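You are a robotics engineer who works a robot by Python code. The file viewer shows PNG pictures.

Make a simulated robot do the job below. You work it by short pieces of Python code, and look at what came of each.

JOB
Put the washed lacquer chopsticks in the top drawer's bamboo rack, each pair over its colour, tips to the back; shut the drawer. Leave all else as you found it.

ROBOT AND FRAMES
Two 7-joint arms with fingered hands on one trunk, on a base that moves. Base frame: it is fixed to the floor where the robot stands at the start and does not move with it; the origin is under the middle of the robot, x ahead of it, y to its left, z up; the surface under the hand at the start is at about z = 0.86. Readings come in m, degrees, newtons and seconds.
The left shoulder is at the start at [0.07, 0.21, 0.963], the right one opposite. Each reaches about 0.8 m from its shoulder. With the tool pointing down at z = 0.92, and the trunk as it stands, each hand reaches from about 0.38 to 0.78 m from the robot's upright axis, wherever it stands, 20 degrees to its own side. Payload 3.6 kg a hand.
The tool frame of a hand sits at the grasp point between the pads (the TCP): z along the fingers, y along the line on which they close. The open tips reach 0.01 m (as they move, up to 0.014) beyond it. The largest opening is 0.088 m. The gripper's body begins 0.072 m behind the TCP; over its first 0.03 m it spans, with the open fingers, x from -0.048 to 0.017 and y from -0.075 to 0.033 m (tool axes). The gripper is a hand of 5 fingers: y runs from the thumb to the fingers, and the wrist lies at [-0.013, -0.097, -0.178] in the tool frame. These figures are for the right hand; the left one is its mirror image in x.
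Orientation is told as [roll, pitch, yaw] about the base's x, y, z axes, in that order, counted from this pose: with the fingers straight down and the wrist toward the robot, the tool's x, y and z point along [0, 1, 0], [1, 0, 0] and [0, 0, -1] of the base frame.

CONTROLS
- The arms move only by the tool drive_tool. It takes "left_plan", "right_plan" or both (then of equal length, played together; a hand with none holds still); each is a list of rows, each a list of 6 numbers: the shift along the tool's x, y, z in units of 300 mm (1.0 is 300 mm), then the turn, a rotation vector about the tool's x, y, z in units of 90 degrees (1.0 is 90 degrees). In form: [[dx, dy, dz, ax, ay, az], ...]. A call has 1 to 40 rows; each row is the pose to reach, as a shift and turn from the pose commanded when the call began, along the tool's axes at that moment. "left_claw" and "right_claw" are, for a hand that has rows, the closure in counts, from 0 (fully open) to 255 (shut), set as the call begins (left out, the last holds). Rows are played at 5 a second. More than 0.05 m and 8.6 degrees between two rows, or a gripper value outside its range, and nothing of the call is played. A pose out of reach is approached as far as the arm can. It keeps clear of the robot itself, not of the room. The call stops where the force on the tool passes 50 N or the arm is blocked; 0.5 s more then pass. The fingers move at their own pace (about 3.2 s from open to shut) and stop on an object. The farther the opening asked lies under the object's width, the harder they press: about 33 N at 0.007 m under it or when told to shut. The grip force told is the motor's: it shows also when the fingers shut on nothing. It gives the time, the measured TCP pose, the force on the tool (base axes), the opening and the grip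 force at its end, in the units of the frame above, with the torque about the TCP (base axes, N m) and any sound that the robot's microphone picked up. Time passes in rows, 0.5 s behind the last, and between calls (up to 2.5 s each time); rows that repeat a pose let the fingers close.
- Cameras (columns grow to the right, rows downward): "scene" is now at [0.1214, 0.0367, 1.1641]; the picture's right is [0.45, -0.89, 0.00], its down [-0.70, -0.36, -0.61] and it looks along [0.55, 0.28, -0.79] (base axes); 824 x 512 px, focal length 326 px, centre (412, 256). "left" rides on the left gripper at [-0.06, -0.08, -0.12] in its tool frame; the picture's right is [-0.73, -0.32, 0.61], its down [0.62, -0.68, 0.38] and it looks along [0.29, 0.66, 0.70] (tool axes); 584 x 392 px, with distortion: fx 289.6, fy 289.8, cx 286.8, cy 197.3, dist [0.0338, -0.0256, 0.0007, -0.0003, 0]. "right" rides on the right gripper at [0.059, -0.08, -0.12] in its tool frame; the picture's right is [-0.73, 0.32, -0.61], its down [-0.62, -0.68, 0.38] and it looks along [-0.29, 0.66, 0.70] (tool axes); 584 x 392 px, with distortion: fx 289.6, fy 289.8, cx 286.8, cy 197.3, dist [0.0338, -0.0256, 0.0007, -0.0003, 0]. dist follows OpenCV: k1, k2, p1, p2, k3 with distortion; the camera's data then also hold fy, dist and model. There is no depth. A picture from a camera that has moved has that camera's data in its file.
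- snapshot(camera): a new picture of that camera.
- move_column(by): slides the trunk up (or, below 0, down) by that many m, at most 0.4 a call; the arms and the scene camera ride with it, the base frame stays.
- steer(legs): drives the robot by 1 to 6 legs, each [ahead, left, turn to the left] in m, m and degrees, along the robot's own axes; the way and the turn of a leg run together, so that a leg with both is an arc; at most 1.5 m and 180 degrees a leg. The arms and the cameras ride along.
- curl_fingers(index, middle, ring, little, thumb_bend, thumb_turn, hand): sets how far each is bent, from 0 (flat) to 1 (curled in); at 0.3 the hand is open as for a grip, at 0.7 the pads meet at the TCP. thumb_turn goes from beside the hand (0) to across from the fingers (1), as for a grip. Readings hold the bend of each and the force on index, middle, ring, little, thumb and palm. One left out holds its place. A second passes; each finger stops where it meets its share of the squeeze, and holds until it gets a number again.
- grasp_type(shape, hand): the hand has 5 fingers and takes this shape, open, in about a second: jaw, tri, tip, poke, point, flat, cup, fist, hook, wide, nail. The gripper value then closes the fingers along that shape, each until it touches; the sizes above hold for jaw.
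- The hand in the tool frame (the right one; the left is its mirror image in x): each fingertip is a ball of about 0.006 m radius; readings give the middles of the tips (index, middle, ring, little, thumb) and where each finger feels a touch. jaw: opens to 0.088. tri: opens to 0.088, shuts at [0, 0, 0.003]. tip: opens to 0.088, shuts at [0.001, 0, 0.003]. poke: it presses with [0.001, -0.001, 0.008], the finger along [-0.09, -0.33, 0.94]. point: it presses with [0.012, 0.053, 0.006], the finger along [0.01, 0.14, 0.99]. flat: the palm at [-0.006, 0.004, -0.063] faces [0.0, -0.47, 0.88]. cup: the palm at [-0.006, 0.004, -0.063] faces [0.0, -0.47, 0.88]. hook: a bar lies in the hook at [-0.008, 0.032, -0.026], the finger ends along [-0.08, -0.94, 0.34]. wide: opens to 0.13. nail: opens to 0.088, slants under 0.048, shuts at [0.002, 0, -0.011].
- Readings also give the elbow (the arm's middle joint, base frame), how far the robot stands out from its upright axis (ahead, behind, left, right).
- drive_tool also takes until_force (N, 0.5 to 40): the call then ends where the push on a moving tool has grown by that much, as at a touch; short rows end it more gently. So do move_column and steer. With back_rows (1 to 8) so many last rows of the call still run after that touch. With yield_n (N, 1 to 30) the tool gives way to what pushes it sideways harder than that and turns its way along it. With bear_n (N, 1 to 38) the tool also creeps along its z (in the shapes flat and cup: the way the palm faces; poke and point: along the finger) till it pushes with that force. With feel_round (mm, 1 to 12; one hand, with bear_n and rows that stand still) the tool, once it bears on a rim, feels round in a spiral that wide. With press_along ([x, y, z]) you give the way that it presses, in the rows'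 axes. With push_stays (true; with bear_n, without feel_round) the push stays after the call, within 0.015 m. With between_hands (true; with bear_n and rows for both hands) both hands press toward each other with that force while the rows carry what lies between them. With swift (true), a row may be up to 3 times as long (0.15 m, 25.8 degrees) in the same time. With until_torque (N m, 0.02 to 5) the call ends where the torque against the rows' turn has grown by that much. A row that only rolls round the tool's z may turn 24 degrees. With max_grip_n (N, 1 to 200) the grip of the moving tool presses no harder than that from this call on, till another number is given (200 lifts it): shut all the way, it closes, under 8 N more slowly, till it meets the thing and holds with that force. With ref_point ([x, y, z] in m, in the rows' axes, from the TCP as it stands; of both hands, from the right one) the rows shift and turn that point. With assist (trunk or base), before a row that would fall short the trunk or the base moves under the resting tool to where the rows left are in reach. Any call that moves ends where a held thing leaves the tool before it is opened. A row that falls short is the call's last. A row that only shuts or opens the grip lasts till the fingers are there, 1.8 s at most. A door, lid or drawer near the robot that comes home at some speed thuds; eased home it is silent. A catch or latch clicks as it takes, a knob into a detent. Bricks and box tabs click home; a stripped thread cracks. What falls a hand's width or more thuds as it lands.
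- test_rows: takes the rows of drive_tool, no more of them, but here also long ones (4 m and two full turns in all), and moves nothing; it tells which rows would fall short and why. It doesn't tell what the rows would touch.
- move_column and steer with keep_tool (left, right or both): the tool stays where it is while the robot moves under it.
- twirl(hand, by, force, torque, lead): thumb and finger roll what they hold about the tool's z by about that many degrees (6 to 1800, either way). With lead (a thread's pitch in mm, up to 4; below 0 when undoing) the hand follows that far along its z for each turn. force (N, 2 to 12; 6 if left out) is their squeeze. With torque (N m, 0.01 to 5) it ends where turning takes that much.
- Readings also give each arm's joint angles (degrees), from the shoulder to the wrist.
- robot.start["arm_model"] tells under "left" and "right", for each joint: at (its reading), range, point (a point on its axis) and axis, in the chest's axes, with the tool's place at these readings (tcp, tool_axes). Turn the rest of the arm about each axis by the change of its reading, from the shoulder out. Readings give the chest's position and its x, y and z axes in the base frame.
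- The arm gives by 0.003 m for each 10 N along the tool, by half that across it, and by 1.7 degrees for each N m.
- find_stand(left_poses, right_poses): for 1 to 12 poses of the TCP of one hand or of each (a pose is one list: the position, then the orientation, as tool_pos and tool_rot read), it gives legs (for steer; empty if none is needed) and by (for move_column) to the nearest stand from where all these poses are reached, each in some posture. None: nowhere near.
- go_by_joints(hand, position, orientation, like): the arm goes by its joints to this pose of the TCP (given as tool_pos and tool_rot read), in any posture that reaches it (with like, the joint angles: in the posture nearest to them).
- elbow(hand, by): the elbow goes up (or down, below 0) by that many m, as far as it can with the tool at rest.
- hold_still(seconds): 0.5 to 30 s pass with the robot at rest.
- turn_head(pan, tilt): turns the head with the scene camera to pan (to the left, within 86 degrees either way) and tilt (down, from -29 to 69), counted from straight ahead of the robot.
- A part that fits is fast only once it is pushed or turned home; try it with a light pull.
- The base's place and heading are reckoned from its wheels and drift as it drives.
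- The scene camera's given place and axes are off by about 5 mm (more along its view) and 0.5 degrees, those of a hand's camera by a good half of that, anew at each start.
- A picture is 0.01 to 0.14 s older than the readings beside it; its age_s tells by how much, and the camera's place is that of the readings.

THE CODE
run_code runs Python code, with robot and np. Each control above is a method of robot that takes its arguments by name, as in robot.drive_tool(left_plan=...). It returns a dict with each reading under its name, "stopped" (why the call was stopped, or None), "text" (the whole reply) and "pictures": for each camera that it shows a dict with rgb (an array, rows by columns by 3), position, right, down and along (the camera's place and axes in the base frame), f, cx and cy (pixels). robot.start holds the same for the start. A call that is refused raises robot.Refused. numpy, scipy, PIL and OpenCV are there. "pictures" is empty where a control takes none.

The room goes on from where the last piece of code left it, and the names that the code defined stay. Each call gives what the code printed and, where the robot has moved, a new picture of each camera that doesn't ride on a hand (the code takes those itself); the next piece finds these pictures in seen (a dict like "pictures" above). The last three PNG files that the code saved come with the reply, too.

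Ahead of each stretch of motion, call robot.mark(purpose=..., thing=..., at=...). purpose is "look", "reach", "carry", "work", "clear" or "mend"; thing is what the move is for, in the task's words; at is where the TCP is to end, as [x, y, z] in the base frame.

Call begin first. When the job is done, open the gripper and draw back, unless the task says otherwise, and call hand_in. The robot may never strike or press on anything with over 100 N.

Request:
begin()

```text
The code runs in /workdir/runs/start0.
clock: 0.0
left_tool_pos: [0.3603, 0.3972, 0.8826]
left_tool_rot: [-0.1, 0.0, 0.0]
left_force: [-0.7, 0.5, -0.4]
left_wrist_torque: [0.0, -0.02, 0.02]
left_finger_gap: 0.0877
left_grip_force: 0.1
left_shape: jaw
left_bend: [0.3, 0.3, 0.3, 0.3, 0.3, 0.97]
left_finger forces: [0.0, 0.1, 0.0, 0.1, 0.0, 0.0]
left_fingertips: [[-0.0051, 0.0488, 0.0025], [0.0091, 0.0491, 0.0026], [0.0232, 0.0499, -0.0003], [0.0362, 0.0483, -0.0163], [0.0, -0.0495, 0.0008]]
left_joint angles: [-63.9, 73.7, 91.0, 132.9, 85.7, -80.9, 27.0]
left_elbow: [0.0174, 0.5155, 0.9391]
right_tool_pos: [0.5683, -0.0059, 0.9846]
right_tool_rot: [-0.1, 0.1, 0.0]
right_force: [0.3, -0.9, 0.6]
right_wrist_torque: [0.02, -0.02, 0.0]
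right_finger_gap: 0.0878
right_grip_force: 0.0
right_shape: jaw
right_bend: [0.3, 0.3, 0.3, 0.3, 0.3, 0.97]
right_finger forces: [0.1, 0.0, 0.1, 0.0, 0.1, 0.0]
right_fingertips: [[0.0049, 0.0488, 0.0022], [-0.0094, 0.0502, 0.0033], [-0.0237, 0.0486, -0.0003], [-0.036, 0.0478, -0.0159], [0.0, -0.05, 0.0003]]
right_joint angles: [121.7, 16.8, -97.1, 83.1, -94.1, 80.8, -113.1]
right_elbow: [0.3286, -0.2712, 1.12]
trunk travel left (down, up): [-0.499, 0.441]
robot x, y, heading: [-0.0022, -0.0023, 0.1]
stands out: [0.632, 0.267, 0.577, 0.336]
chest position: [0.002, 0.0021, 0.9629]
chest axes: [[1.0, 0.0, -0.0021], [0.0, 1.0, -0.0014], [0.0021, 0.0014, 1.0]]
head pan, tilt: [26.9, 51.9]
at 0 s; pictures: scene
```

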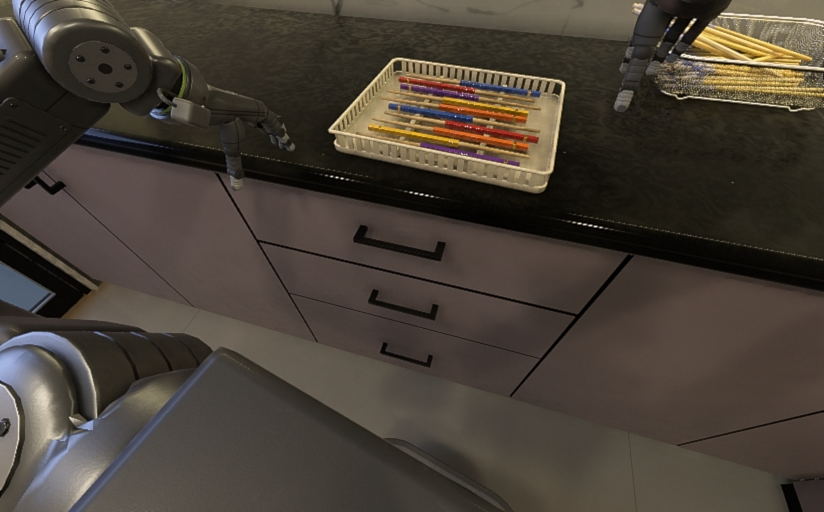

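```python
import cv2, json
from PIL import Image
print({k:(v if k not in('pictures','text') else '...') for k,v in robot.start.items()})
def save(p,name,scale=1,crop=None):
    im=p['rgb']
    if crop: im=im[crop[1]:crop[3],crop[0]:crop[2]]
    im=cv2.resize(im,None,fx=scale,fy=scale,interpolation=cv2.INTER_CUBIC)
    Image.fromarray(im).save(name)
r=robot.snapshot(camera='scene'); S0=r['pictures']['scene']
print({k:v for k,v in S0.items() if k!='rgb'})
save(S0,'s.png',4,(310,40,590,210))
L0=robot.snapshot(camera='left')['pictures']['left']; save(L0,'l.png',2)
R0=robot.snapshot(camera='right')['pictures']['right']; save(R0,'r.png',2)
print({k:v for k,v in L0.items() if k!='rgb'})
print({k:v for k,v in R0.items() if k!='rgb'})
```

```text
{'stopped': None, 'text': '...', 'clock': 0.0, 'left_tool_pos': [0.3603, 0.3972, 0.8826], 'left_tool_rot': [-0.1, 0.0, 0.0], 'left_force': [-0.7, 0.5, -0.4], 'left_wrist_torque': [0.0, -0.02, 0.02], 'left_finger_gap': 0.0877, 'left_grip_force': 0.1, 'left_shape': 'jaw', 'left_bend': [0.3, 0.3, 0.3, 0.3, 0.3, 0.97], 'left_finger forces': [0.0, 0.1, 0.0, 0.1, 0.0, 0.0], 'left_fingertips': [[-0.0051, 0.0488, 0.0025], [0.0091, 0.0491, 0.0026], [0.0232, 0.0499, -0.0003], [0.0362, 0.0483, -0.0163], [0.0, -0.0495, 0.0008]], 'left_joint angles': [-63.9, 73.7, 91.0, 132.9, 85.7, -80.9, 27.0], 'left_elbow': [0.0174, 0.5155, 0.9391], 'right_tool_pos': [0.5683, -0.0059, 0.9846], 'right_tool_rot': [-0.1, 0.1, 0.0], 'right_force': [0.3, -0.9, 0.6], 'right_wrist_torque': [0.02, -0.02, 0.0], 'right_finger_gap': 0.0878, 'right_grip_force': 0.0, 'right_shape': 'jaw', 'right_bend': [0.3, 0.3, 0.3, 0.3, 0.3, 0.97], 'right_finger forces': [0.1, 0.0, 0.1, 0.0, 0.1, 0.0], 'right_fingertips': [[0.0049, 0.0488, 0.0022], [-0.0094, 0.0502, 0.0033], [-0.0237, 0.0486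, -0.0003], [-0.036, 0.0478, -0.0159], [0.0, -0.05, 0.0003]], 'right_joint angles': [121.7, 16.8, -97.1, 83.1, -94.1, 80.8, -113.1], 'right_elbow': [0.3286, -0.2712, 1.12], 'trunk travel left (down, up)': [-0.499, 0.441], 'robot x, y, heading': [-0.0022, -0.0023, 0.1], 'stands out': [0.632, 0.267, 0.577, 0.336], 'chest position': [0.002, 0.0021, 0.9629], 'chest axes': [[1.0, 0.0, -0.0021], [0.0, 1.0, -0.0014], [0.0021, 0.0014, 1.0]], 'head pan, tilt': [26.9, 51.9], 'pictures': '...', 'arm_model': {'left': {'at': [-63.92, 73.7, 90.96, 132.91, 85.68, -80.91, 26.96], 'range': [[-66.0, 170.0], [-23.0, 147.0], [-147.0, 147.0], [2.0, 144.0], [-164.0, 164.0], [-81.0, 81.0], [-172.0, 172.0]], 'point': [[0.068, 0.141, 0.0005], [0.068, 0.2089, 0.0006], [0.0448, 0.2973, -0.0107], [0.0156, 0.5116, -0.0242], [0.1014, 0.4958, 0.0196], [0.2592, 0.407, 0.0998], [0.2924, 0.4071, 0.056]], 'axis': [[0.0, -1.0, -0.0014], [0.4415, 0.0013, -0.8973], [0.2518, -0.96, 0.1225], [0.4559, 0.006, -0.89], [-0.7967, 0.4485, -0.4051], [-0.3613, -0.8908, -0.2756], [-0.6043, -0.0015, 0.7968]], 'slides': [False, False, False, False, False, False, False], 'tcp': [0.3566, 0.3947, -0.0777], 'tool_axes': [[0.0001, 1.0, 0.0019], [1.0, -0.0001, 0.0031], [0.0031, 0.0019, -1.0]]}, 'right': {'at': [121.7, 16.83, -97.06, 83.05, -94.09, 80.83, -113.12], 'range': [[-66.0, 170.0], [-23.0, 147.0], [-147.0, 147.0], [2.0, 144.0], [-164.0, 164.0], [-81.0, 81.0], [-172.0, 172.0]], 'point': [[0.068, -0.1437, 0.0001], [0.068, -0.2117, 0.0], [0.1429, -0.2384, 0.0464], [0.3265, -0.2731, 0.1561], [0.3867, -0.2002, 0.1806], [0.4669, -0.0205, 0.2022], [0.5001, -0.0204, 0.1584]], 'axis': [[0.0, -1.0, -0.0014], [0.5272, 0.0012, -0.8497], [0.8133, -0.2903, 0.5042], [-0.493, 0.1165, 0.8622], [0.4051, 0.9077, 0.109], [-0.7329, 0.3937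, -0.5548], [0.6041, 0.0015, -0.7969]], 'slides': [False, False, False, False, False, False, False], 'tcp': [0.5643, -0.0075, 0.0247], 'tool_axes': [[0.0, 1.0, 0.002], [1.0, -0.0001, 0.0029], [0.0029, 0.002, -1.0]]}}}
{'position': array([0.1214, 0.0367, 1.1641]), 'right': array([ 4.521e-01, -8.920e-01,  3.000e-04]), 'down': array([-0.7036, -0.3569, -0.6145]), 'along': array([ 0.5482,  0.2776, -0.7889]), 'f': 325.8, 'cx': 412.0, 'cy': 256.0, 'age_s': 0.04}
{'position': array([0.2792, 0.3384, 1.0022]), 'right': array([-0.3229, -0.7264, -0.6067]), 'down': array([-0.6826,  0.6227, -0.3823]), 'along': array([ 0.6556,  0.2907, -0.697 ]), 'f': 289.6, 'cx': 286.8, 'cy': 197.3, 'fy': 289.8, 'dist': array([ 0.0338, -0.0256,  0.0007, -0.0003,  0.    ]), 'model': 'radial', 'age_s': 0.024}
{'position': array([0.4884, 0.055 , 1.1033]), 'right': array([ 0.322 , -0.7258,  0.6079]), 'down': array([-0.6822, -0.6231, -0.3827]), 'along': array([ 0.6565, -0.2914, -0.6957]), 'f': 289.6, 'cx': 286.8, 'cy': 197.3, 'fy': 289.8, 'dist': array([ 0.0338, -0.0256,  0.0007, -0.0003,  0.    ]), 'model': 'radial', 'age_s': 0.035}
at 0 s; pictures: s.png, l.png, r.png
```

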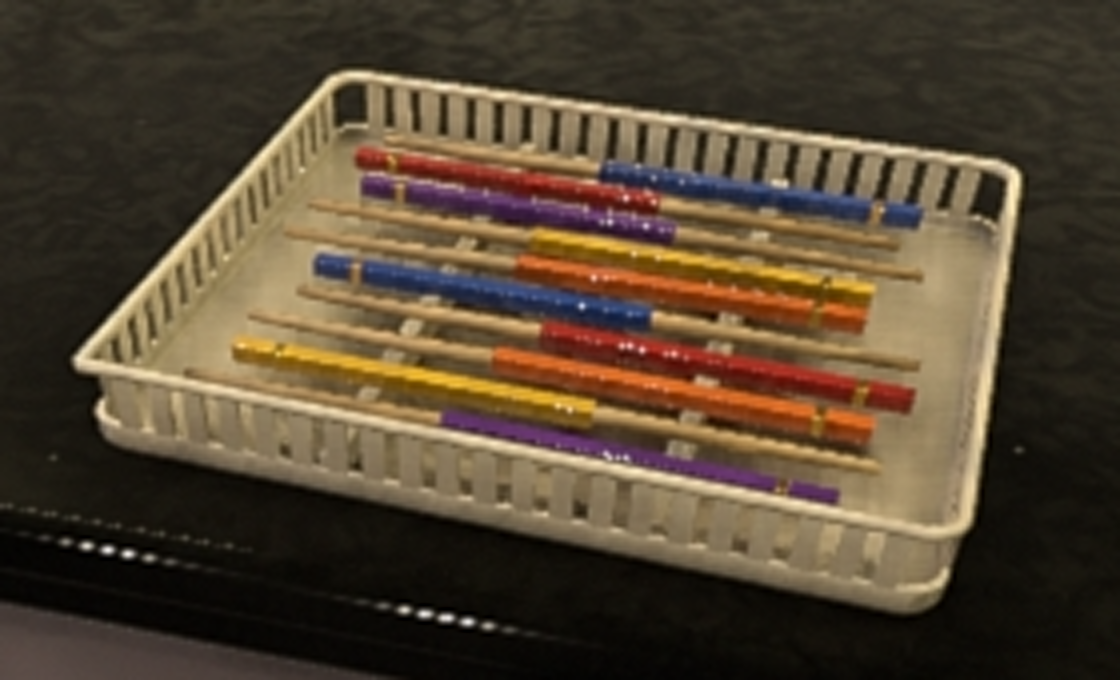

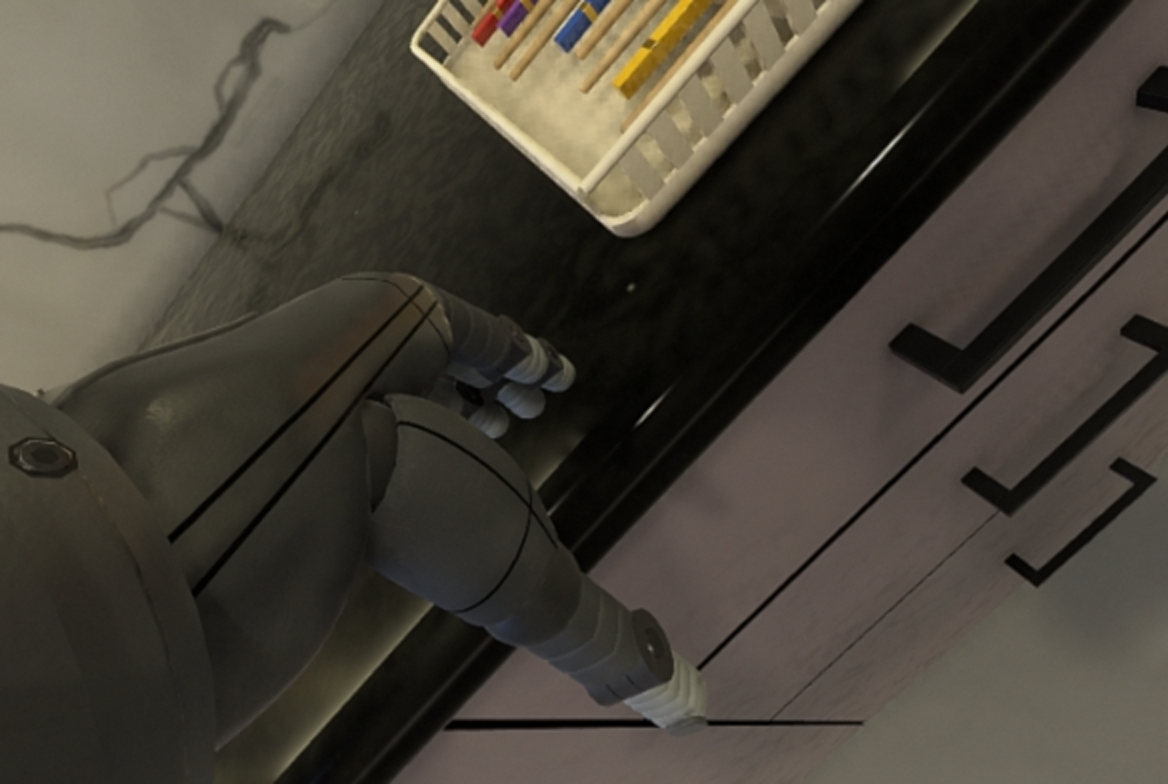

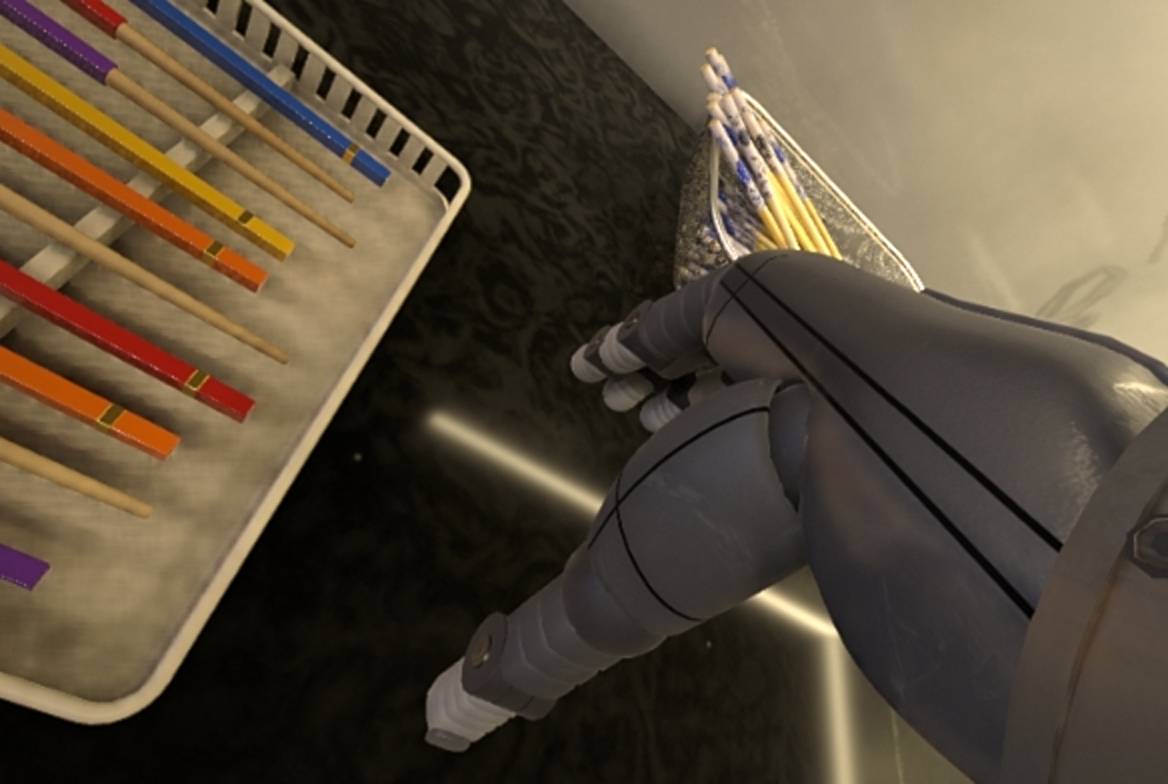

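```python
from scipy.spatial.transform import Rotation as Rot
np.set_printoptions(precision=4,suppress=True,linewidth=160)
def ray(p,u,v):
    if 'dist' in p:
        K=np.array([[p['f'],0,p['cx']],[0,p['fy'],p['cy']],[0,0,1.]])
        x,y=cv2.undistortPoints(np.array([[[u,v]]],float),K,np.array(p['dist'],float)).ravel()
    else:
        x,y=(u-p['cx'])/p['f'],(v-p['cy'])/p['f']
    d=np.array(p['along'])+x*np.array(p['right'])+y*np.array(p['down'])
    return np.array(p['position'],float),d/np.linalg.norm(d)
def onpl(p,u,v,val,ax=2):
    o,d=ray(p,u,v); return o+d*(val-o[ax])/d[ax]
def proj(p,X):
    X=np.atleast_2d(X)-np.array(p['position'])
    c=np.stack([X@p['right'],X@p['down'],X@p['along']],1)
    if 'dist' in p:
        K=np.array([[p['f'],0,p['cx']],[0,p['fy'],p['cy']],[0,0,1.]])
        return cv2.projectPoints(c,np.zeros(3),np.zeros(3),K,np.array(p['dist'],float))[0].reshape(-1,2)
    return np.stack([p['cx']+p['f']*c[:,0]/c[:,2],p['cy']+p['f']*c[:,1]/c[:,2]],1)
def tri(*obs):
    A=np.zeros((3,3));b=np.zeros(3);rs=[]
    for p,u,v in obs:
        o,d=ray(p,u,v);M=np.eye(3)-np.outer(d,d);A+=M;b+=M@o;rs.append((o,M))
    X=np.linalg.solve(A,b)
    return X,[round(float(np.linalg.norm(M@(X-o))),4) for o,M in rs]
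sc=lambda u,v:(S0,310+(u+.5)/4-.5,40+(v+.5)/4-.5)
lc=lambda u,v:(L0,(u+.5)/2-.5,(v+.5)/2-.5)
rc=lambda u,v:(R0,(u+.5)/2-.5,(v+.5)/2-.5)
print('blue butt',tri(sc(921,215),rc(386,175)))
print('yellow butt',tri(sc(872,292),rc(289,250)))
print('orange butt',tri(sc(865,318),rc(262,281)))
print('red butt',tri(sc(913,398),rc(250,410)))
print('orange2 butt',tri(sc(872,427),rc(174,447)))
print('purple butt',tri(sc(838,497),rc(42,577)))
print('blue tip',tri(sc(920,366),rc(287,358)))
print('yellow tip',tri(sc(880,467),rc(151,511)))
print('L red butt',tri(sc(357,157),lc(478,40)))
print('L blue butt',tri(sc(315,264),lc(562,47)))
print('L yel butt',tri(sc(234,349),lc(622,90)))
print('rim FL',tri(sc(76,363),lc(585,197)))
print('rim BL',tri(sc(338,74),lc(414,44)))
print('rim BR',tri(sc(1014,168),rc(466,178)))
print('rim FR',tri(sc(958,532),rc(125,712)))
save(S0,'s.png',6,(330,200,480,290))
save(S0,'s2.png',2)
```

```text
blue butt (array([0.7017, 0.0977, 0.9054]), [0.0043, 0.0043])
yellow butt (array([0.6375, 0.1001, 0.9023]), [0.0036, 0.0036])
orange butt (array([0.6201, 0.0979, 0.9008]), [0.0037, 0.0037])
red butt (array([0.5791, 0.0696, 0.8977]), [0.0043, 0.0043])
orange2 butt (array([0.5561, 0.0779, 0.897 ]), [0.004, 0.004])
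purple butt (array([0.5114, 0.0776, 0.8968]), [0.0038, 0.0038])
blue tip (array([0.6036, 0.0728, 0.8965]), [0.0047, 0.0047])
yellow tip (array([0.5384, 0.0699, 0.894 ]), [0.0041, 0.0041])
L red butt (array([0.6891, 0.3517, 0.8749]), [0.0059, 0.0059])
L blue butt (array([0.592 , 0.3207, 0.8747]), [0.0057, 0.0057])
L yel butt (array([0.5178, 0.3166, 0.8757]), [0.0052, 0.0052])
rim FL (array([0.4645, 0.3525, 0.8877]), [0.0058, 0.0058])
rim BL (array([0.7354, 0.3861, 0.8892]), [0.0064, 0.0064])
rim BR (array([0.719 , 0.0706, 0.9224]), [0.005, 0.005])
rim FR (array([0.4945, 0.0394, 0.9072]), [0.0053, 0.0053])
at 0 s; pictures: s.png, s2.png
```

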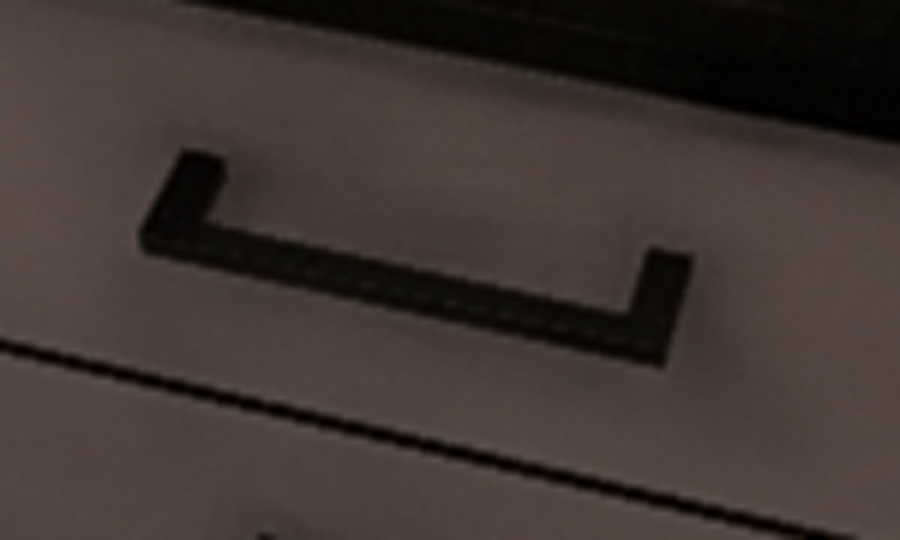

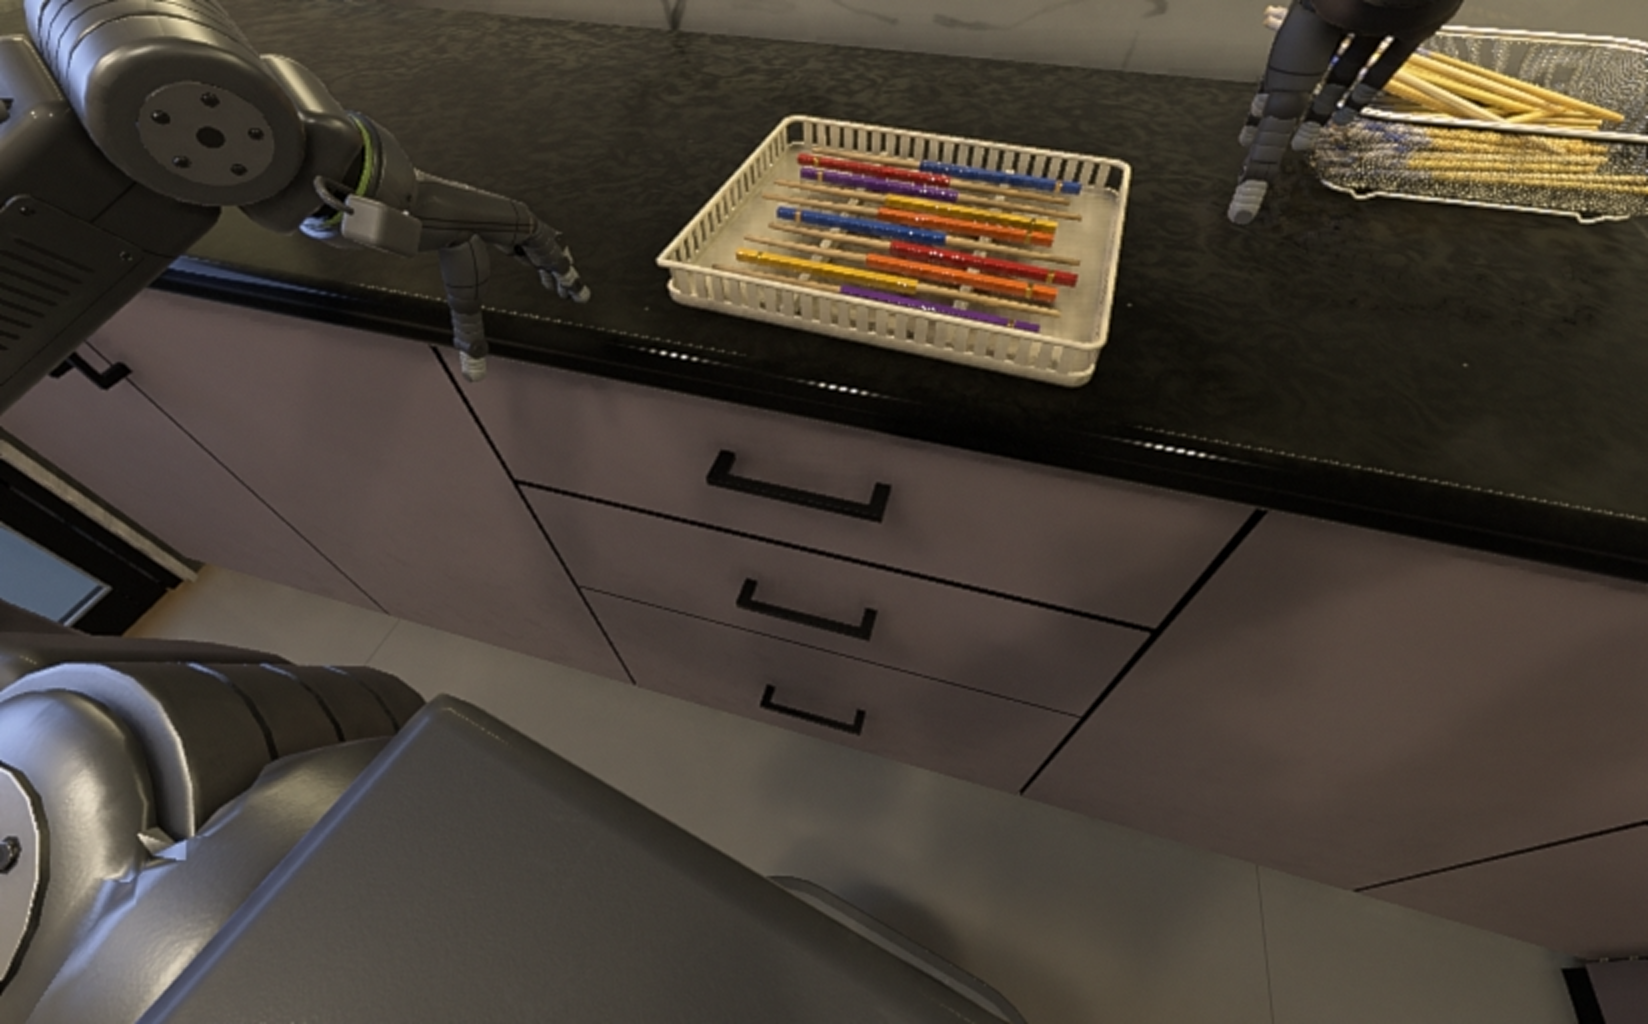

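```python
s2=lambda u,v:(S0,(u+.5)/2-.5,(v+.5)/2-.5)
a=onpl(*s2(517,482),0.66);b=onpl(*s2(1153,630),0.66);print(a,b,np.degrees(np.arctan2(*(a-b)[:2])),np.linalg.norm(a-b))
a=onpl(*s2(582,587),0.4);b=onpl(*s2(1080,717),0.4);print(a,b,np.degrees(np.arctan2(*(a-b)[:2])),np.linalg.norm(a-b))
a=onpl(*s2(635,683),0.1);b=onpl(*s2(1022,793),0.1);print(a,b,np.degrees(np.arctan2(*(a-b)[:2])),np.linalg.norm(a-b))
a=onpl(*s2(433,347),0.83);b=onpl(*s2(1262,511),0.83);print(a,b,np.degrees(np.arctan2(*(a-b)[:2])),np.linalg.norm(a-b))
s6=lambda u,v:(S0,330+(u+.5)/6-.5,200+(v+.5)/6-.5)
print('handle L root',tri(s6(183,150),lc(890,343)))
print('handle L outer bottom',tri(s6(143,250),lc(963,394)))
print('handle R root',tri(s6(651,248),lc(1160,68)))
print('gap corner',tri(s2(517,482),lc(645,722)))
print('gap corner2',tri(s2(582,587),lc(772,722)))
print('gap corner3',tri(s2(635,683),lc(863,722)))
R00=np.array([[0,1,0],[1,0,0],[0,0,-1.]]).T
def RM(rpy): return Rot.from_euler('xyz',rpy,degrees=True).as_matrix()@R00
def RPY(M): return Rot.from_matrix(M@R00.T).as_euler('xyz',degrees=True)
def tips(r,h): return np.array(r[h+'_tool_pos'])+np.array(r[h+'_fingertips'])@RM(r[h+'_tool_rot']).T
def ann(p,pts,name,scale=2,crop=None,col=(0,255,0),gam=1):
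    im=p['rgb']; x0=y0=0
    if crop: im=im[crop[1]:crop[3],crop[0]:crop[2]];x0,y0=crop[:2]
    im=cv2.resize(im,None,fx=scale,fy=scale,interpolation=cv2.INTER_CUBIC).copy()
    if gam!=1: im=(255*(im/255.)**gam).astype(np.uint8)
    if len(pts):
      for u,v in proj(p,np.array(pts,float)):
        if abs(u)<3000 and abs(v)<3000: cv2.circle(im,(int(round((u-x0+.5)*scale-.5)),int(round((v-y0+.5)*scale-.5))),3,col,-1)
    if name: Image.fromarray(im).save(name)
    return im
st=robot.start
i1=ann(S0,tips(st,'left'),None,8,(210,110,310,200));i2=ann(S0,tips(st,'right'),None,8,(600,30,700,120))
Image.fromarray(np.hstack([i1,i2])).save('s.png')
ann(L0,tips(st,'left'),'l.png',4,(200,150,380,392));ann(R0,tips(st,'right'),'r.png',4,(200,150,380,392));
```

```text
[0.3653 0.5109 0.66  ] [ 0.4852 -0.0958  0.66  ] -11.184751142428224 0.6184998993934173
[0.3877 0.5425 0.4   ] [ 0.5142 -0.1067  0.4   ] -11.026540051773686 0.6613364115375844
[0.382  0.5337 0.1   ] [ 0.5077 -0.1112  0.1   ] -11.024117325448962 0.6570467174904476
[0.3617 0.5139 0.83  ] [ 0.4835 -0.0993  0.83  ] -11.238405577796245 0.625226663800596
handle L root (array([0.4254, 0.2959, 0.7468]), [0.0059, 0.0059])
handle L outer bottom (array([0.3914, 0.2898, 0.7404]), [0.0067, 0.0067])
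handle R root (array([0.4459, 0.1559, 0.756 ]), [0.0052, 0.0052])
gap corner (array([0.373 , 0.5409, 0.6328]), [0.0069, 0.0069])
gap corner2 (array([0.3751, 0.5401, 0.4126]), [0.0101, 0.0101])
gap corner3 (array([0.3751, 0.5428, 0.0929]), [0.0104, 0.0104])
at 0 s; pictures: s.png, l.png, r.png
```

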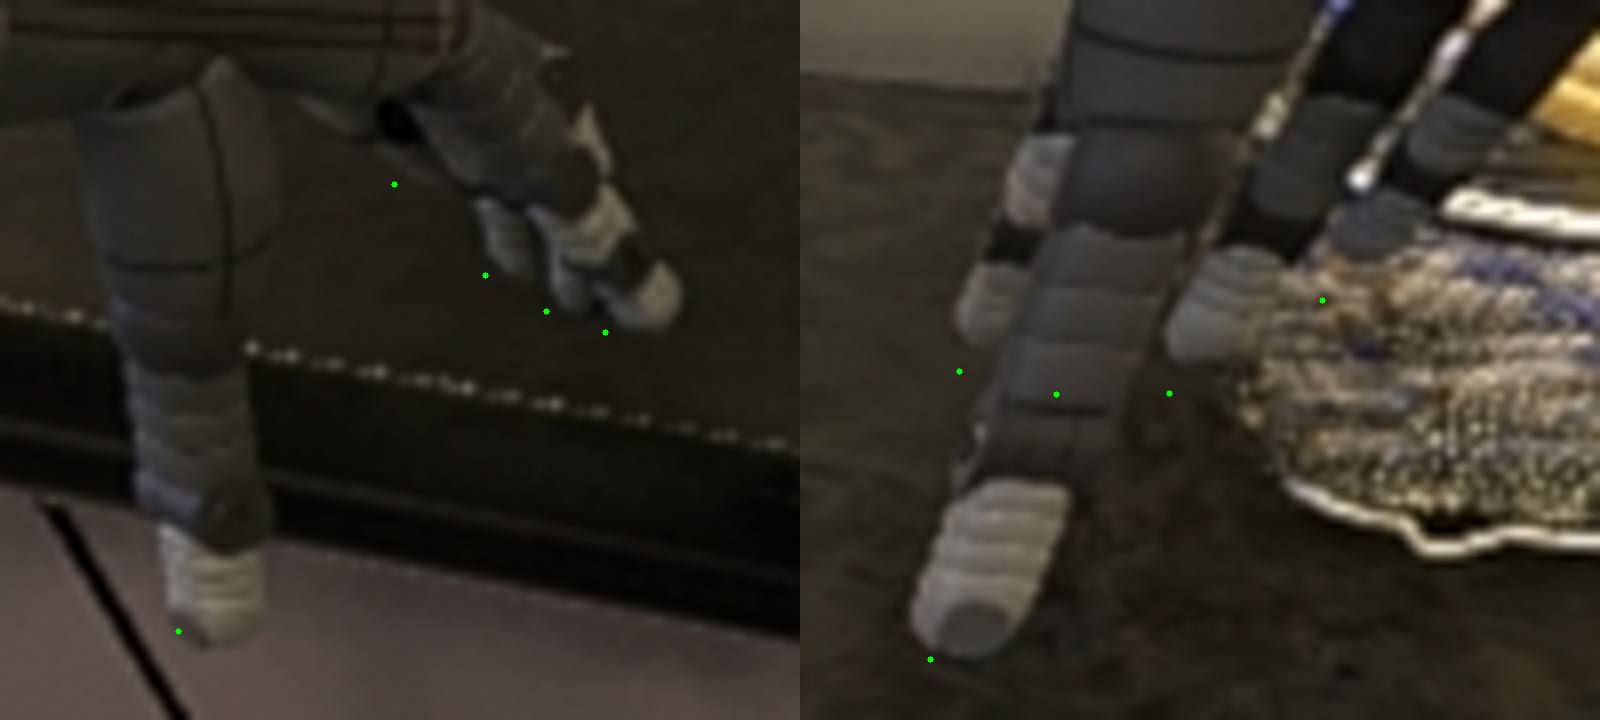

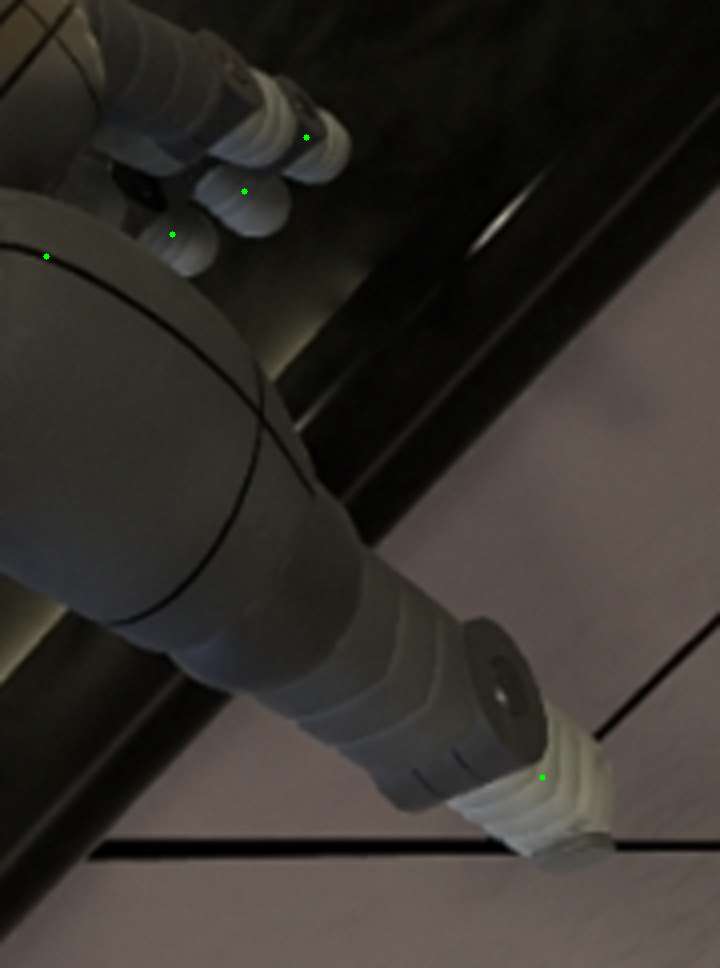

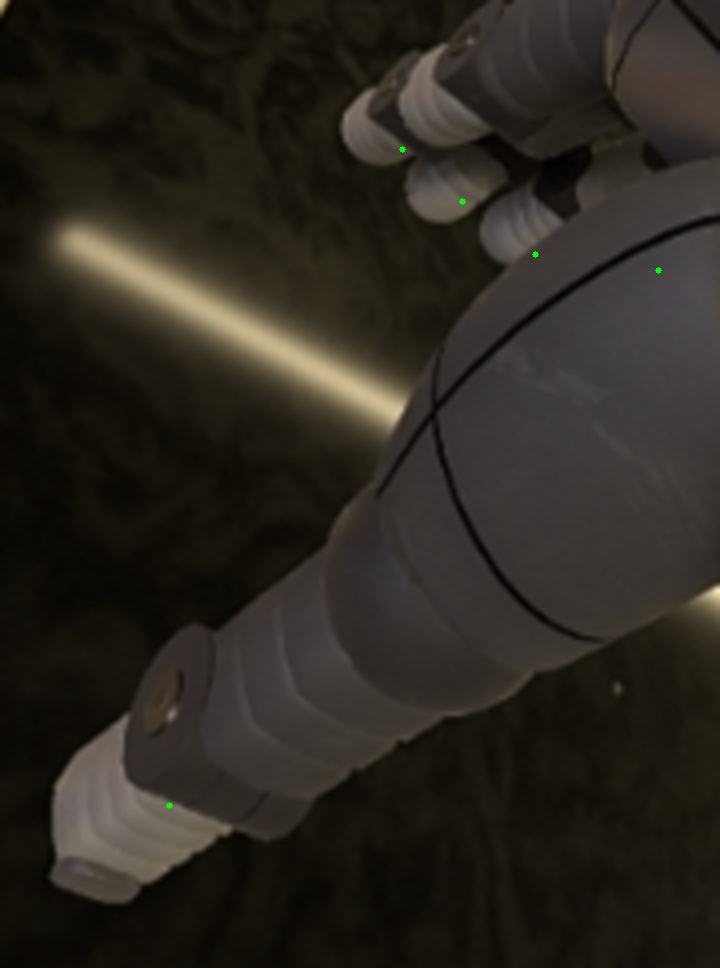

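```python
from scipy.optimize import least_squares
CAL={'scene':np.zeros(6),'left':np.zeros(6),'right':np.zeros(6)}
S0['cam']='scene';L0['cam']='left';R0['cam']='right'
def cal(p,c=None):
    c=CAL[p['cam']] if c is None else c
    M=np.stack([p['right'],p['down'],p['along']],1); U,_,V=np.linalg.svd(M); M=U@V
    q=dict(p); q['position']=np.array(p['position'])+M@c[:3]
    M=M@Rot.from_rotvec(c[3:]).as_matrix(); q['right'],q['down'],q['along']=M.T
    return q
def px(p,x0,y0,s): return lambda u,v:(p,x0+(u+.5)/s-.5,y0+(v+.5)/s-.5)
TR=[[sc(921,215),rc(386,175)],[sc(872,292),rc(289,250)],[sc(865,318),rc(262,281)],[sc(913,398),rc(250,410)],[sc(872,427),rc(174,447)],[sc(838,497),rc(42,577)],[sc(920,366),rc(287,358)],[sc(880,467),rc(151,511)],[sc(921,275),rc(353,244)],[sc(899,245),rc(353,199)],
[sc(357,157),lc(478,40)],[sc(315,264),lc(562,47)],[sc(234,349),lc(622,90)],[sc(310,204),lc(498,66)],[sc(286,232),lc(514,77)],[sc(249,316),lc(584,90)],[sc(186,372),lc(624,128)],[sc(76,363),lc(585,197)],
[s6(183,150),lc(890,343)],[s6(143,250),lc(963,394)],[s6(651,248),lc(1160,68)],[s2(582,587),lc(772,722)],[s2(635,683),lc(863,722)]]
tl=tips(st,'left');trr=tips(st,'right')
a=px(S0,210,110,8);b=px(S0,600,30,8);c=px(L0,200,150,4);d=px(R0,200,150,4)
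KN=[(tl[4],a(210,600),1.5),(tl[0],a(645,296),1.5),(trr[4],b(168,605),1.5),(trr[0],b(187,313),1.5),(trr[2],b(400,328),1.5),
(tl[0],c(315,148),2),(tl[1],c(253,201),2),(tl[2],c(185,243),2),(tl[4],c(555,795),4),(trr[0],d(379,128),2),(trr[1],d(442,186),2),(trr[2],d(515,230),2),(trr[4],d(115,825),4)]
def bundle():
    names=['scene','left','right']
    sig=np.r_[.005,.005,.008,[np.radians(.5)]*3,([.003,.003,.004]+[np.radians(.3)]*3)*2]
    X0=np.array([tri(*[(cal(p),u,v) for p,u,v in t])[0] for t in TR])
    def f(x):
        C={n:x[6*i:6*i+6] for i,n in enumerate(names)};X=x[18:].reshape(-1,3);cache={}
        def g(p):
            if id(p) not in cache: cache[id(p)]=cal(p,C[p['cam']])
            return cache[id(p)]
        r=[x[:18]/sig]
        for t,Xi in zip(TR,X):
            for p,u,v in t: r.append((proj(g(p),Xi)[0]-[u,v])/0.6)
        for Xi,(p,u,v),s in KN: r.append((proj(g(p),Xi)[0]-[u,v])/s)
        return np.concatenate(r)
    s=least_squares(f,np.r_[np.concatenate([CAL[n] for n in names]),X0.ravel()],loss='soft_l1',f_scale=2,x_scale=0.01)
    for i,n in enumerate(names): CAL[n]=s.x[6*i:6*i+6]; print(n,CAL[n][:3],np.degrees(CAL[n][3:]))
    print('rms',np.sqrt(np.mean(s.fun[18:]**2)),'max',np.abs(s.fun[18:]).max())
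    return s.x[18:].reshape(-1,3),s
X,s=bundle();print(X);print(s.fun[-26:])
S=cal(S0)
for z in (1.0,1.03,1.06): print('chest',onpl(S,220,348,z),onpl(S,385,440,z),onpl(S,490,508,z))
for z in (0.2,0.3,0.7): print('low',onpl(S,400,438,z),onpl(S,470,470,z),onpl(S,508,505,z))
for (p,q,z) in [((517,482),(1153,630),.64),((582,587),(1080,717),.4),((635,683),(1022,793),.1),((433,347),(1262,511),.82)]:
    a=onpl(S,*s2(*p)[1:],z);b=onpl(S,*s2(*q)[1:],z);print(a,b,np.degrees(np.arctan2(*(a-b)[:2])),np.linalg.norm(a-b))
```

```text
scene [-0.0003  0.0021 -0.0024] [-0.7095 -0.5274  0.046 ]
left [-0.0012 -0.0007 -0.0005] [ 0.2793 -0.1433  0.174 ]
right [0.0036 0.0025 0.0067] [-0.1132  0.1267 -0.0021]
rms 0.3899406071546042 max 1.592583771455433
[[0.7303 0.1    0.8802]
 [0.655  0.1011 0.8815]
 [0.6351 0.0985 0.8812]
 [0.5888 0.0681 0.8814]
 [0.5641 0.0767 0.8813]
 [0.5165 0.0761 0.8828]
 [0.6155 0.0719 0.8789]
 [0.5451 0.0682 0.8791]
 [0.6823 0.0869 0.8788]
 [0.705  0.1018 0.8777]
 [0.6698 0.3484 0.879 ]
 [0.579  0.3195 0.8774]
 [0.5083 0.3161 0.878 ]
 [0.6252 0.3485 0.8769]
 [0.5986 0.3454 0.8771]
 [0.5352 0.3258 0.8761]
 [0.488  0.3254 0.8776]
 [0.4552 0.3511 0.89  ]
 [0.4227 0.2971 0.7438]
 [0.3888 0.2914 0.7355]
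 [0.4426 0.1567 0.7544]
 [0.3777 0.5615 0.3721]
 [0.3775 0.5658 0.0308]]
[ 0.3476 -0.6801 -0.9036 -0.2477 -0.4492 -0.0209  0.7144  0.0856  0.686   0.516   0.1648 -0.0113  0.1907  0.1228 -0.3129  0.2452  0.182  -0.3871 -0.1292
  0.1304 -0.1276 -0.2955  0.175   0.9612  0.209  -0.7759]
chest [0.1297 0.156  1.    ] [0.1324 0.0576 1.    ] [0.1309 0.0083 1.    ]
chest [0.1277 0.1341 1.03  ] [0.1299 0.0536 1.03  ] [0.1286 0.0132 1.03  ]
chest [0.1256 0.1121 1.06  ] [0.1274 0.0495 1.06  ] [0.1264 0.0182 1.06  ]
low [0.2218 0.1319 0.2   ] [ 0.2394 -0.0559  0.2   ] [ 0.2154 -0.16    0.2   ]
low [0.2111 0.1219 0.3   ] [ 0.2269 -0.0464  0.3   ] [ 0.2054 -0.1398  0.3   ]
low [0.1683 0.082  0.7   ] [ 0.1768 -0.0085  0.7   ] [ 0.1652 -0.0587  0.7   ]
[0.3608 0.5283 0.64  ] [ 0.4863 -0.0983  0.64  ] -11.321160191710078 0.6390771651120052
[0.3703 0.542  0.4   ] [ 0.4983 -0.1039  0.4   ] -11.207831404838657 0.6583818026324953
[0.3606 0.5341 0.1   ] [ 0.4882 -0.1083  0.1   ] -11.237643910006895 0.6549815655894322
[0.3569 0.5254 0.82  ] [ 0.4819 -0.1002  0.82  ] -11.298511646721046 0.6380476781896581
at 0 s; pictures: none, as the robot has not moved
```

```python
AM=st['arm_model']
def fk(h,q,full=False):
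    m=AM[h];R=np.eye(3);t=np.zeros(3);P=[];A=[]
    for i in range(7):
        p=np.array(m['point'][i]);a=np.array(m['axis'][i]);a=a/np.linalg.norm(a)
        P.append(R@p+t);A.append(R@a)
        th=np.radians(q[i]-m['at'][i]);K=np.array([[0,-a[2],a[1]],[a[2],0,-a[0]],[-a[1],a[0],0]])
        Ri=np.eye(3)+np.sin(th)*K+(1-np.cos(th))*K@K
        t=t+R@(p-Ri@p);R=R@Ri
    T=R@np.array(m['tcp'])+t;M=R@np.array(m['tool_axes']).T
    return (T,M,np.array(P),np.array(A)) if full else (T,M)
def ik(h,T,M,q0,it=120):
    q=np.array(q0,float);rg=np.array(AM[h]['range'])
    for k in range(it):
        t,m,P,A=fk(h,q,True)
        e=np.r_[T-t,0.3*Rot.from_matrix(M@m.T).as_rotvec()]
        if np.linalg.norm(e)<3e-4: break
        J=np.vstack([np.cross(A,t-P).T,0.3*A.T])
        for _ in range(2):
            dq=J.T@np.linalg.solve(J@J.T+1e-4*np.eye(6),e)
            bl=((q<=rg[:,0]+1e-6)&(dq<0))|((q>=rg[:,1]-1e-6)&(dq>0))
            if not bl.any(): break
            J[:,bl]=0
        dq=np.degrees(dq);dq*=min(1,12/max(1e-9,np.abs(dq).max()))
        q=np.clip(q+dq,rg[:,0],rg[:,1])
    return q,np.linalg.norm(e)
QN={'left':[40,40,60,70,60,-50,60],'right':[40,40,-60,70,-60,50,-60]}
for h,sg in(('left',1),('right',-1)):
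  for up in (0,0.1,0.2):
    for pitch in (0,-15):
      for y in (0,0.1):
        q=AM[h]['at'];best=None
        for x in np.arange(0.5,0.9,0.01):
            q,e=ik(h,np.array([x,sg*y,0.88-0.963-up]),RM([0,pitch,-4]),q)
            if e<1e-3: best=(round(x,2),q.round())
            elif best: break
        print(h,up,pitch,y,best)
```

```text
left 0 0 0 None
left 0 0 0.1 (np.float64(0.59), array([-66., 147.,  74.,  95.,  77., -66.,  63.]))
left 0 -15 0 None
left 0 -15 0.1 (np.float64(0.63), array([-66., 146.,  69.,  98.,  59., -57.,  75.]))
left 0.1 0 0 None
left 0.1 0 0.1 (np.float64(0.55), array([-66., 146.,  59., 109.,  65., -56.,  82.]))
left 0.1 -15 0 None
left 0.1 -15 0.1 (np.float64(0.57), array([-66., 146.,  54., 114.,  40., -56., 101.]))
left 0.2 0 0 None
left 0.2 0 0.1 None
left 0.2 -15 0 None
left 0.2 -15 0.1 None
right 0 0 0 (np.float64(0.72), array([ 102.,  -10., -101.,   20.,  -96.,   66., -142.]))
right 0 0 0.1 (np.float64(0.75), array([ 100.,   -5.,  -98.,   11.,  -92.,   63., -158.]))
right 0 -15 0 (np.float64(0.76), array([ 101.,   -7., -107.,   29., -107.,   53., -128.]))
right 0 -15 0.1 (np.float64(0.79), array([  99.,    2., -104.,   27., -104.,   48., -141.]))
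right 0.1 0 0 (np.float64(0.73), array([  91.,  -13., -104.,   15.,  -98.,   57., -142.]))
right 0.1 0 0.1 (np.float64(0.75), array([  93.,    3., -104.,   29.,  -97.,   54., -144.]))
right 0.1 -15 0 (np.float64(0.77), array([  89.,  -13., -110.,   16., -109.,   43., -129.]))
right 0.1 -15 0.1 (np.float64(0.79), array([  91.,    3., -111.,   30., -108.,   39., -131.]))
right 0.2 0 0 (np.float64(0.72), array([  82.,  -13., -108.,   15., -102.,   48., -136.]))
right 0.2 0 0.1 (np.float64(0.74), array([  84.,    3., -109.,   29., -100.,   45., -138.]))
right 0.2 -15 0 (np.float64(0.75), array([  82.,  -10., -118.,   25., -120.,   38., -111.]))
right 0.2 -15 0.1 (np.float64(0.78), array([  82.,   -1., -117.,   23., -111.,   30., -125.]))
at 0 s; pictures: none, as the robot has not moved
```

```python
rng=np.random.default_rng(0)
def iks(h,T,M,n=25):
    rg=np.array(AM[h]['range']);out=[]
    for i in range(n):
        q,e=ik(h,np.array(T,float),M,rg[:,0]+rng.random(7)*(rg[:,1]-rg[:,0]))
        if e<1e-3: out.append((float(np.minimum(q-rg[:,0],rg[:,1]-q).min()),q))
    out.sort(key=lambda a:-a[0]);return out
def show(h,T,rpy,k=2):
    o=iks(h,T,RM(rpy))
    print(h,np.round(T,3),rpy,len(o))
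    for m,q in o[:k]: print('   ',round(m),q.round(),'elbow',fk(h,q,True)[2][3].round(2))
show('left',[0.7,0.1,-0.18],[0,0,-4],4)
for x in (0.70,0.55,0.40):
    show('left',[x,0.13,0.745-0.963],[0,-75,0])
show('left',[0.33,0.0,0.72-0.963],[0,0,-90])
show('right',[0.33,0.0,0.72-0.963],[0,0,90])
TH=np.radians(11.25);Nn=np.array([np.cos(TH),np.sin(TH),0]);Ll=np.array([-np.sin(TH),np.cos(TH),0])
cab=lambda X:np.stack([np.array(X)@Nn,np.array(X)@Ll,np.array(X)[...,2]],-1)
print(cab(X))
Lc=cal(L0)
print('hdl',cab(tri((S,*s6(143,232)[1:]),(Lc,*lc(963,394)[1:]))[0]))
for uv in [(143,235),(143,250),(665,350),(663,367),(183,150),(222,155),(651,248),(692,256),(208,222),(632,316)]:
    print(uv,cab(onpl(S,*s6(*uv)[1:],0.75)),cab(onpl(S,*s6(*uv)[1:],0.738)))
ann(L0,[],'l.png',4,(400,0,584,220),gam=0.5)
ann(S0,[],'s.png',5,(300,160,520,290),gam=0.5);
```

```text
left [ 0.7   0.1  -0.18] [0, 0, -4] 9
    31 [ 101.   18. -112.   62.   81.  -50.   47.] elbow [0.36 0.28 0.05]
    17 [  87.   20.  -84.   62. -119.   64. -138.] elbow [ 0.37  0.29 -0.01]
    12 [  80.   19.  -72.   62. -127.   69. -142.] elbow [ 0.36  0.28 -0.04]
    5 [ 113.    9. -142.   62.  109.  -35.   45.] elbow [0.36 0.24 0.1 ]
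left [ 0.7    0.13  -0.218] [0, -75, 0] 11
    38 [ 30.  15. -37.  73. -99. -35. 122.] elbow [ 0.24  0.27 -0.25]
    35 [  28.   12.  -32.   73. -105.  -31.  124.] elbow [ 0.23  0.26 -0.25]
left [ 0.55   0.13  -0.218] [0, -75, 0] 20
    35 [  7.  25. -37. 109.  90.  42. -77.] elbow [ 0.12  0.33 -0.28]
    26 [ 17.  35. -52. 109. -82. -55. 105.] elbow [ 0.16  0.36 -0.25]
left [ 0.4    0.13  -0.218] [0, -75, 0] 14
    14 [ -4.  43. -56. 130.  85.  66. -80.] elbow [ 0.07  0.4  -0.24]
    14 [-26.  22. -29. 130.  68.  38. -72.] elbow [-0.04  0.31 -0.27]
left [ 0.33   0.    -0.243] [0, 0, -90] 9
    14 [ 104.   35. -119.  130.   82.  -29.    6.] elbow [0.33 0.36 0.05]
    12 [ 56.  38. -68. 130.  72. -69.  -6.] elbow [ 0.29  0.38 -0.14]
right [ 0.33   0.    -0.243] [0, 0, 90] 9
    14 [ 70.  40. -83. 130.  75. -58.  -2.] elbow [ 0.31 -0.39 -0.08]
    14 [ 62.  39. -74. 130.  74. -65.  -4.] elbow [ 0.3  -0.38 -0.12]
[[ 0.7358 -0.0444  0.8802]
 [ 0.6621 -0.0287  0.8815]
 [ 0.6421 -0.0273  0.8812]
 [ 0.5907 -0.048   0.8814]
 [ 0.5683 -0.0348  0.8813]
 [ 0.5214 -0.0261  0.8828]
 [ 0.6177 -0.0495  0.8789]
 [ 0.5479 -0.0394  0.8791]
 [ 0.6861 -0.0479  0.8788]
 [ 0.7114 -0.0377  0.8777]
 [ 0.7249  0.211   0.879 ]
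 [ 0.6302  0.2004  0.8774]
 [ 0.5602  0.2108  0.878 ]
 [ 0.6812  0.2198  0.8769]
 [ 0.6545  0.222   0.8771]
 [ 0.5885  0.2151  0.8761]
 [ 0.5421  0.224   0.8776]
 [ 0.515   0.2555  0.89  ]
 [ 0.4726  0.2089  0.7438]
 [ 0.4382  0.2099  0.7355]
 [ 0.4646  0.0673  0.7544]
 [ 0.48    0.477   0.3721]
 [ 0.4806  0.4812  0.0308]]
hdl [0.4383 0.2102 0.7414]
(143, 235) [0.4336 0.2051 0.75  ] [0.4426 0.2107 0.738 ]
(143, 250) [0.4285 0.203  0.75  ] [0.4374 0.2086 0.738 ]
(665, 350) [0.4336 0.0565 0.75  ] [0.4426 0.0578 0.738 ]
(663, 367) [0.428  0.0558 0.75  ] [0.4368 0.057  0.738 ]
(183, 150) [0.4665 0.2061 0.75  ] [0.4765 0.2118 0.738 ]
(222, 155) [0.4677 0.1946 0.75  ] [0.4777 0.1999 0.738 ]
(651, 248) [0.4669 0.0681 0.75  ] [0.4768 0.0697 0.738 ]
(692, 256) [0.4671 0.0566 0.75  ] [0.4771 0.0579 0.738 ]
(208, 222) [0.4429 0.1894 0.75  ] [0.4522 0.1945 0.738 ]
(632, 316) [0.4423 0.0676 0.75  ] [0.4516 0.0692 0.738 ]
at 0 s; pictures: l.png, s.png
```

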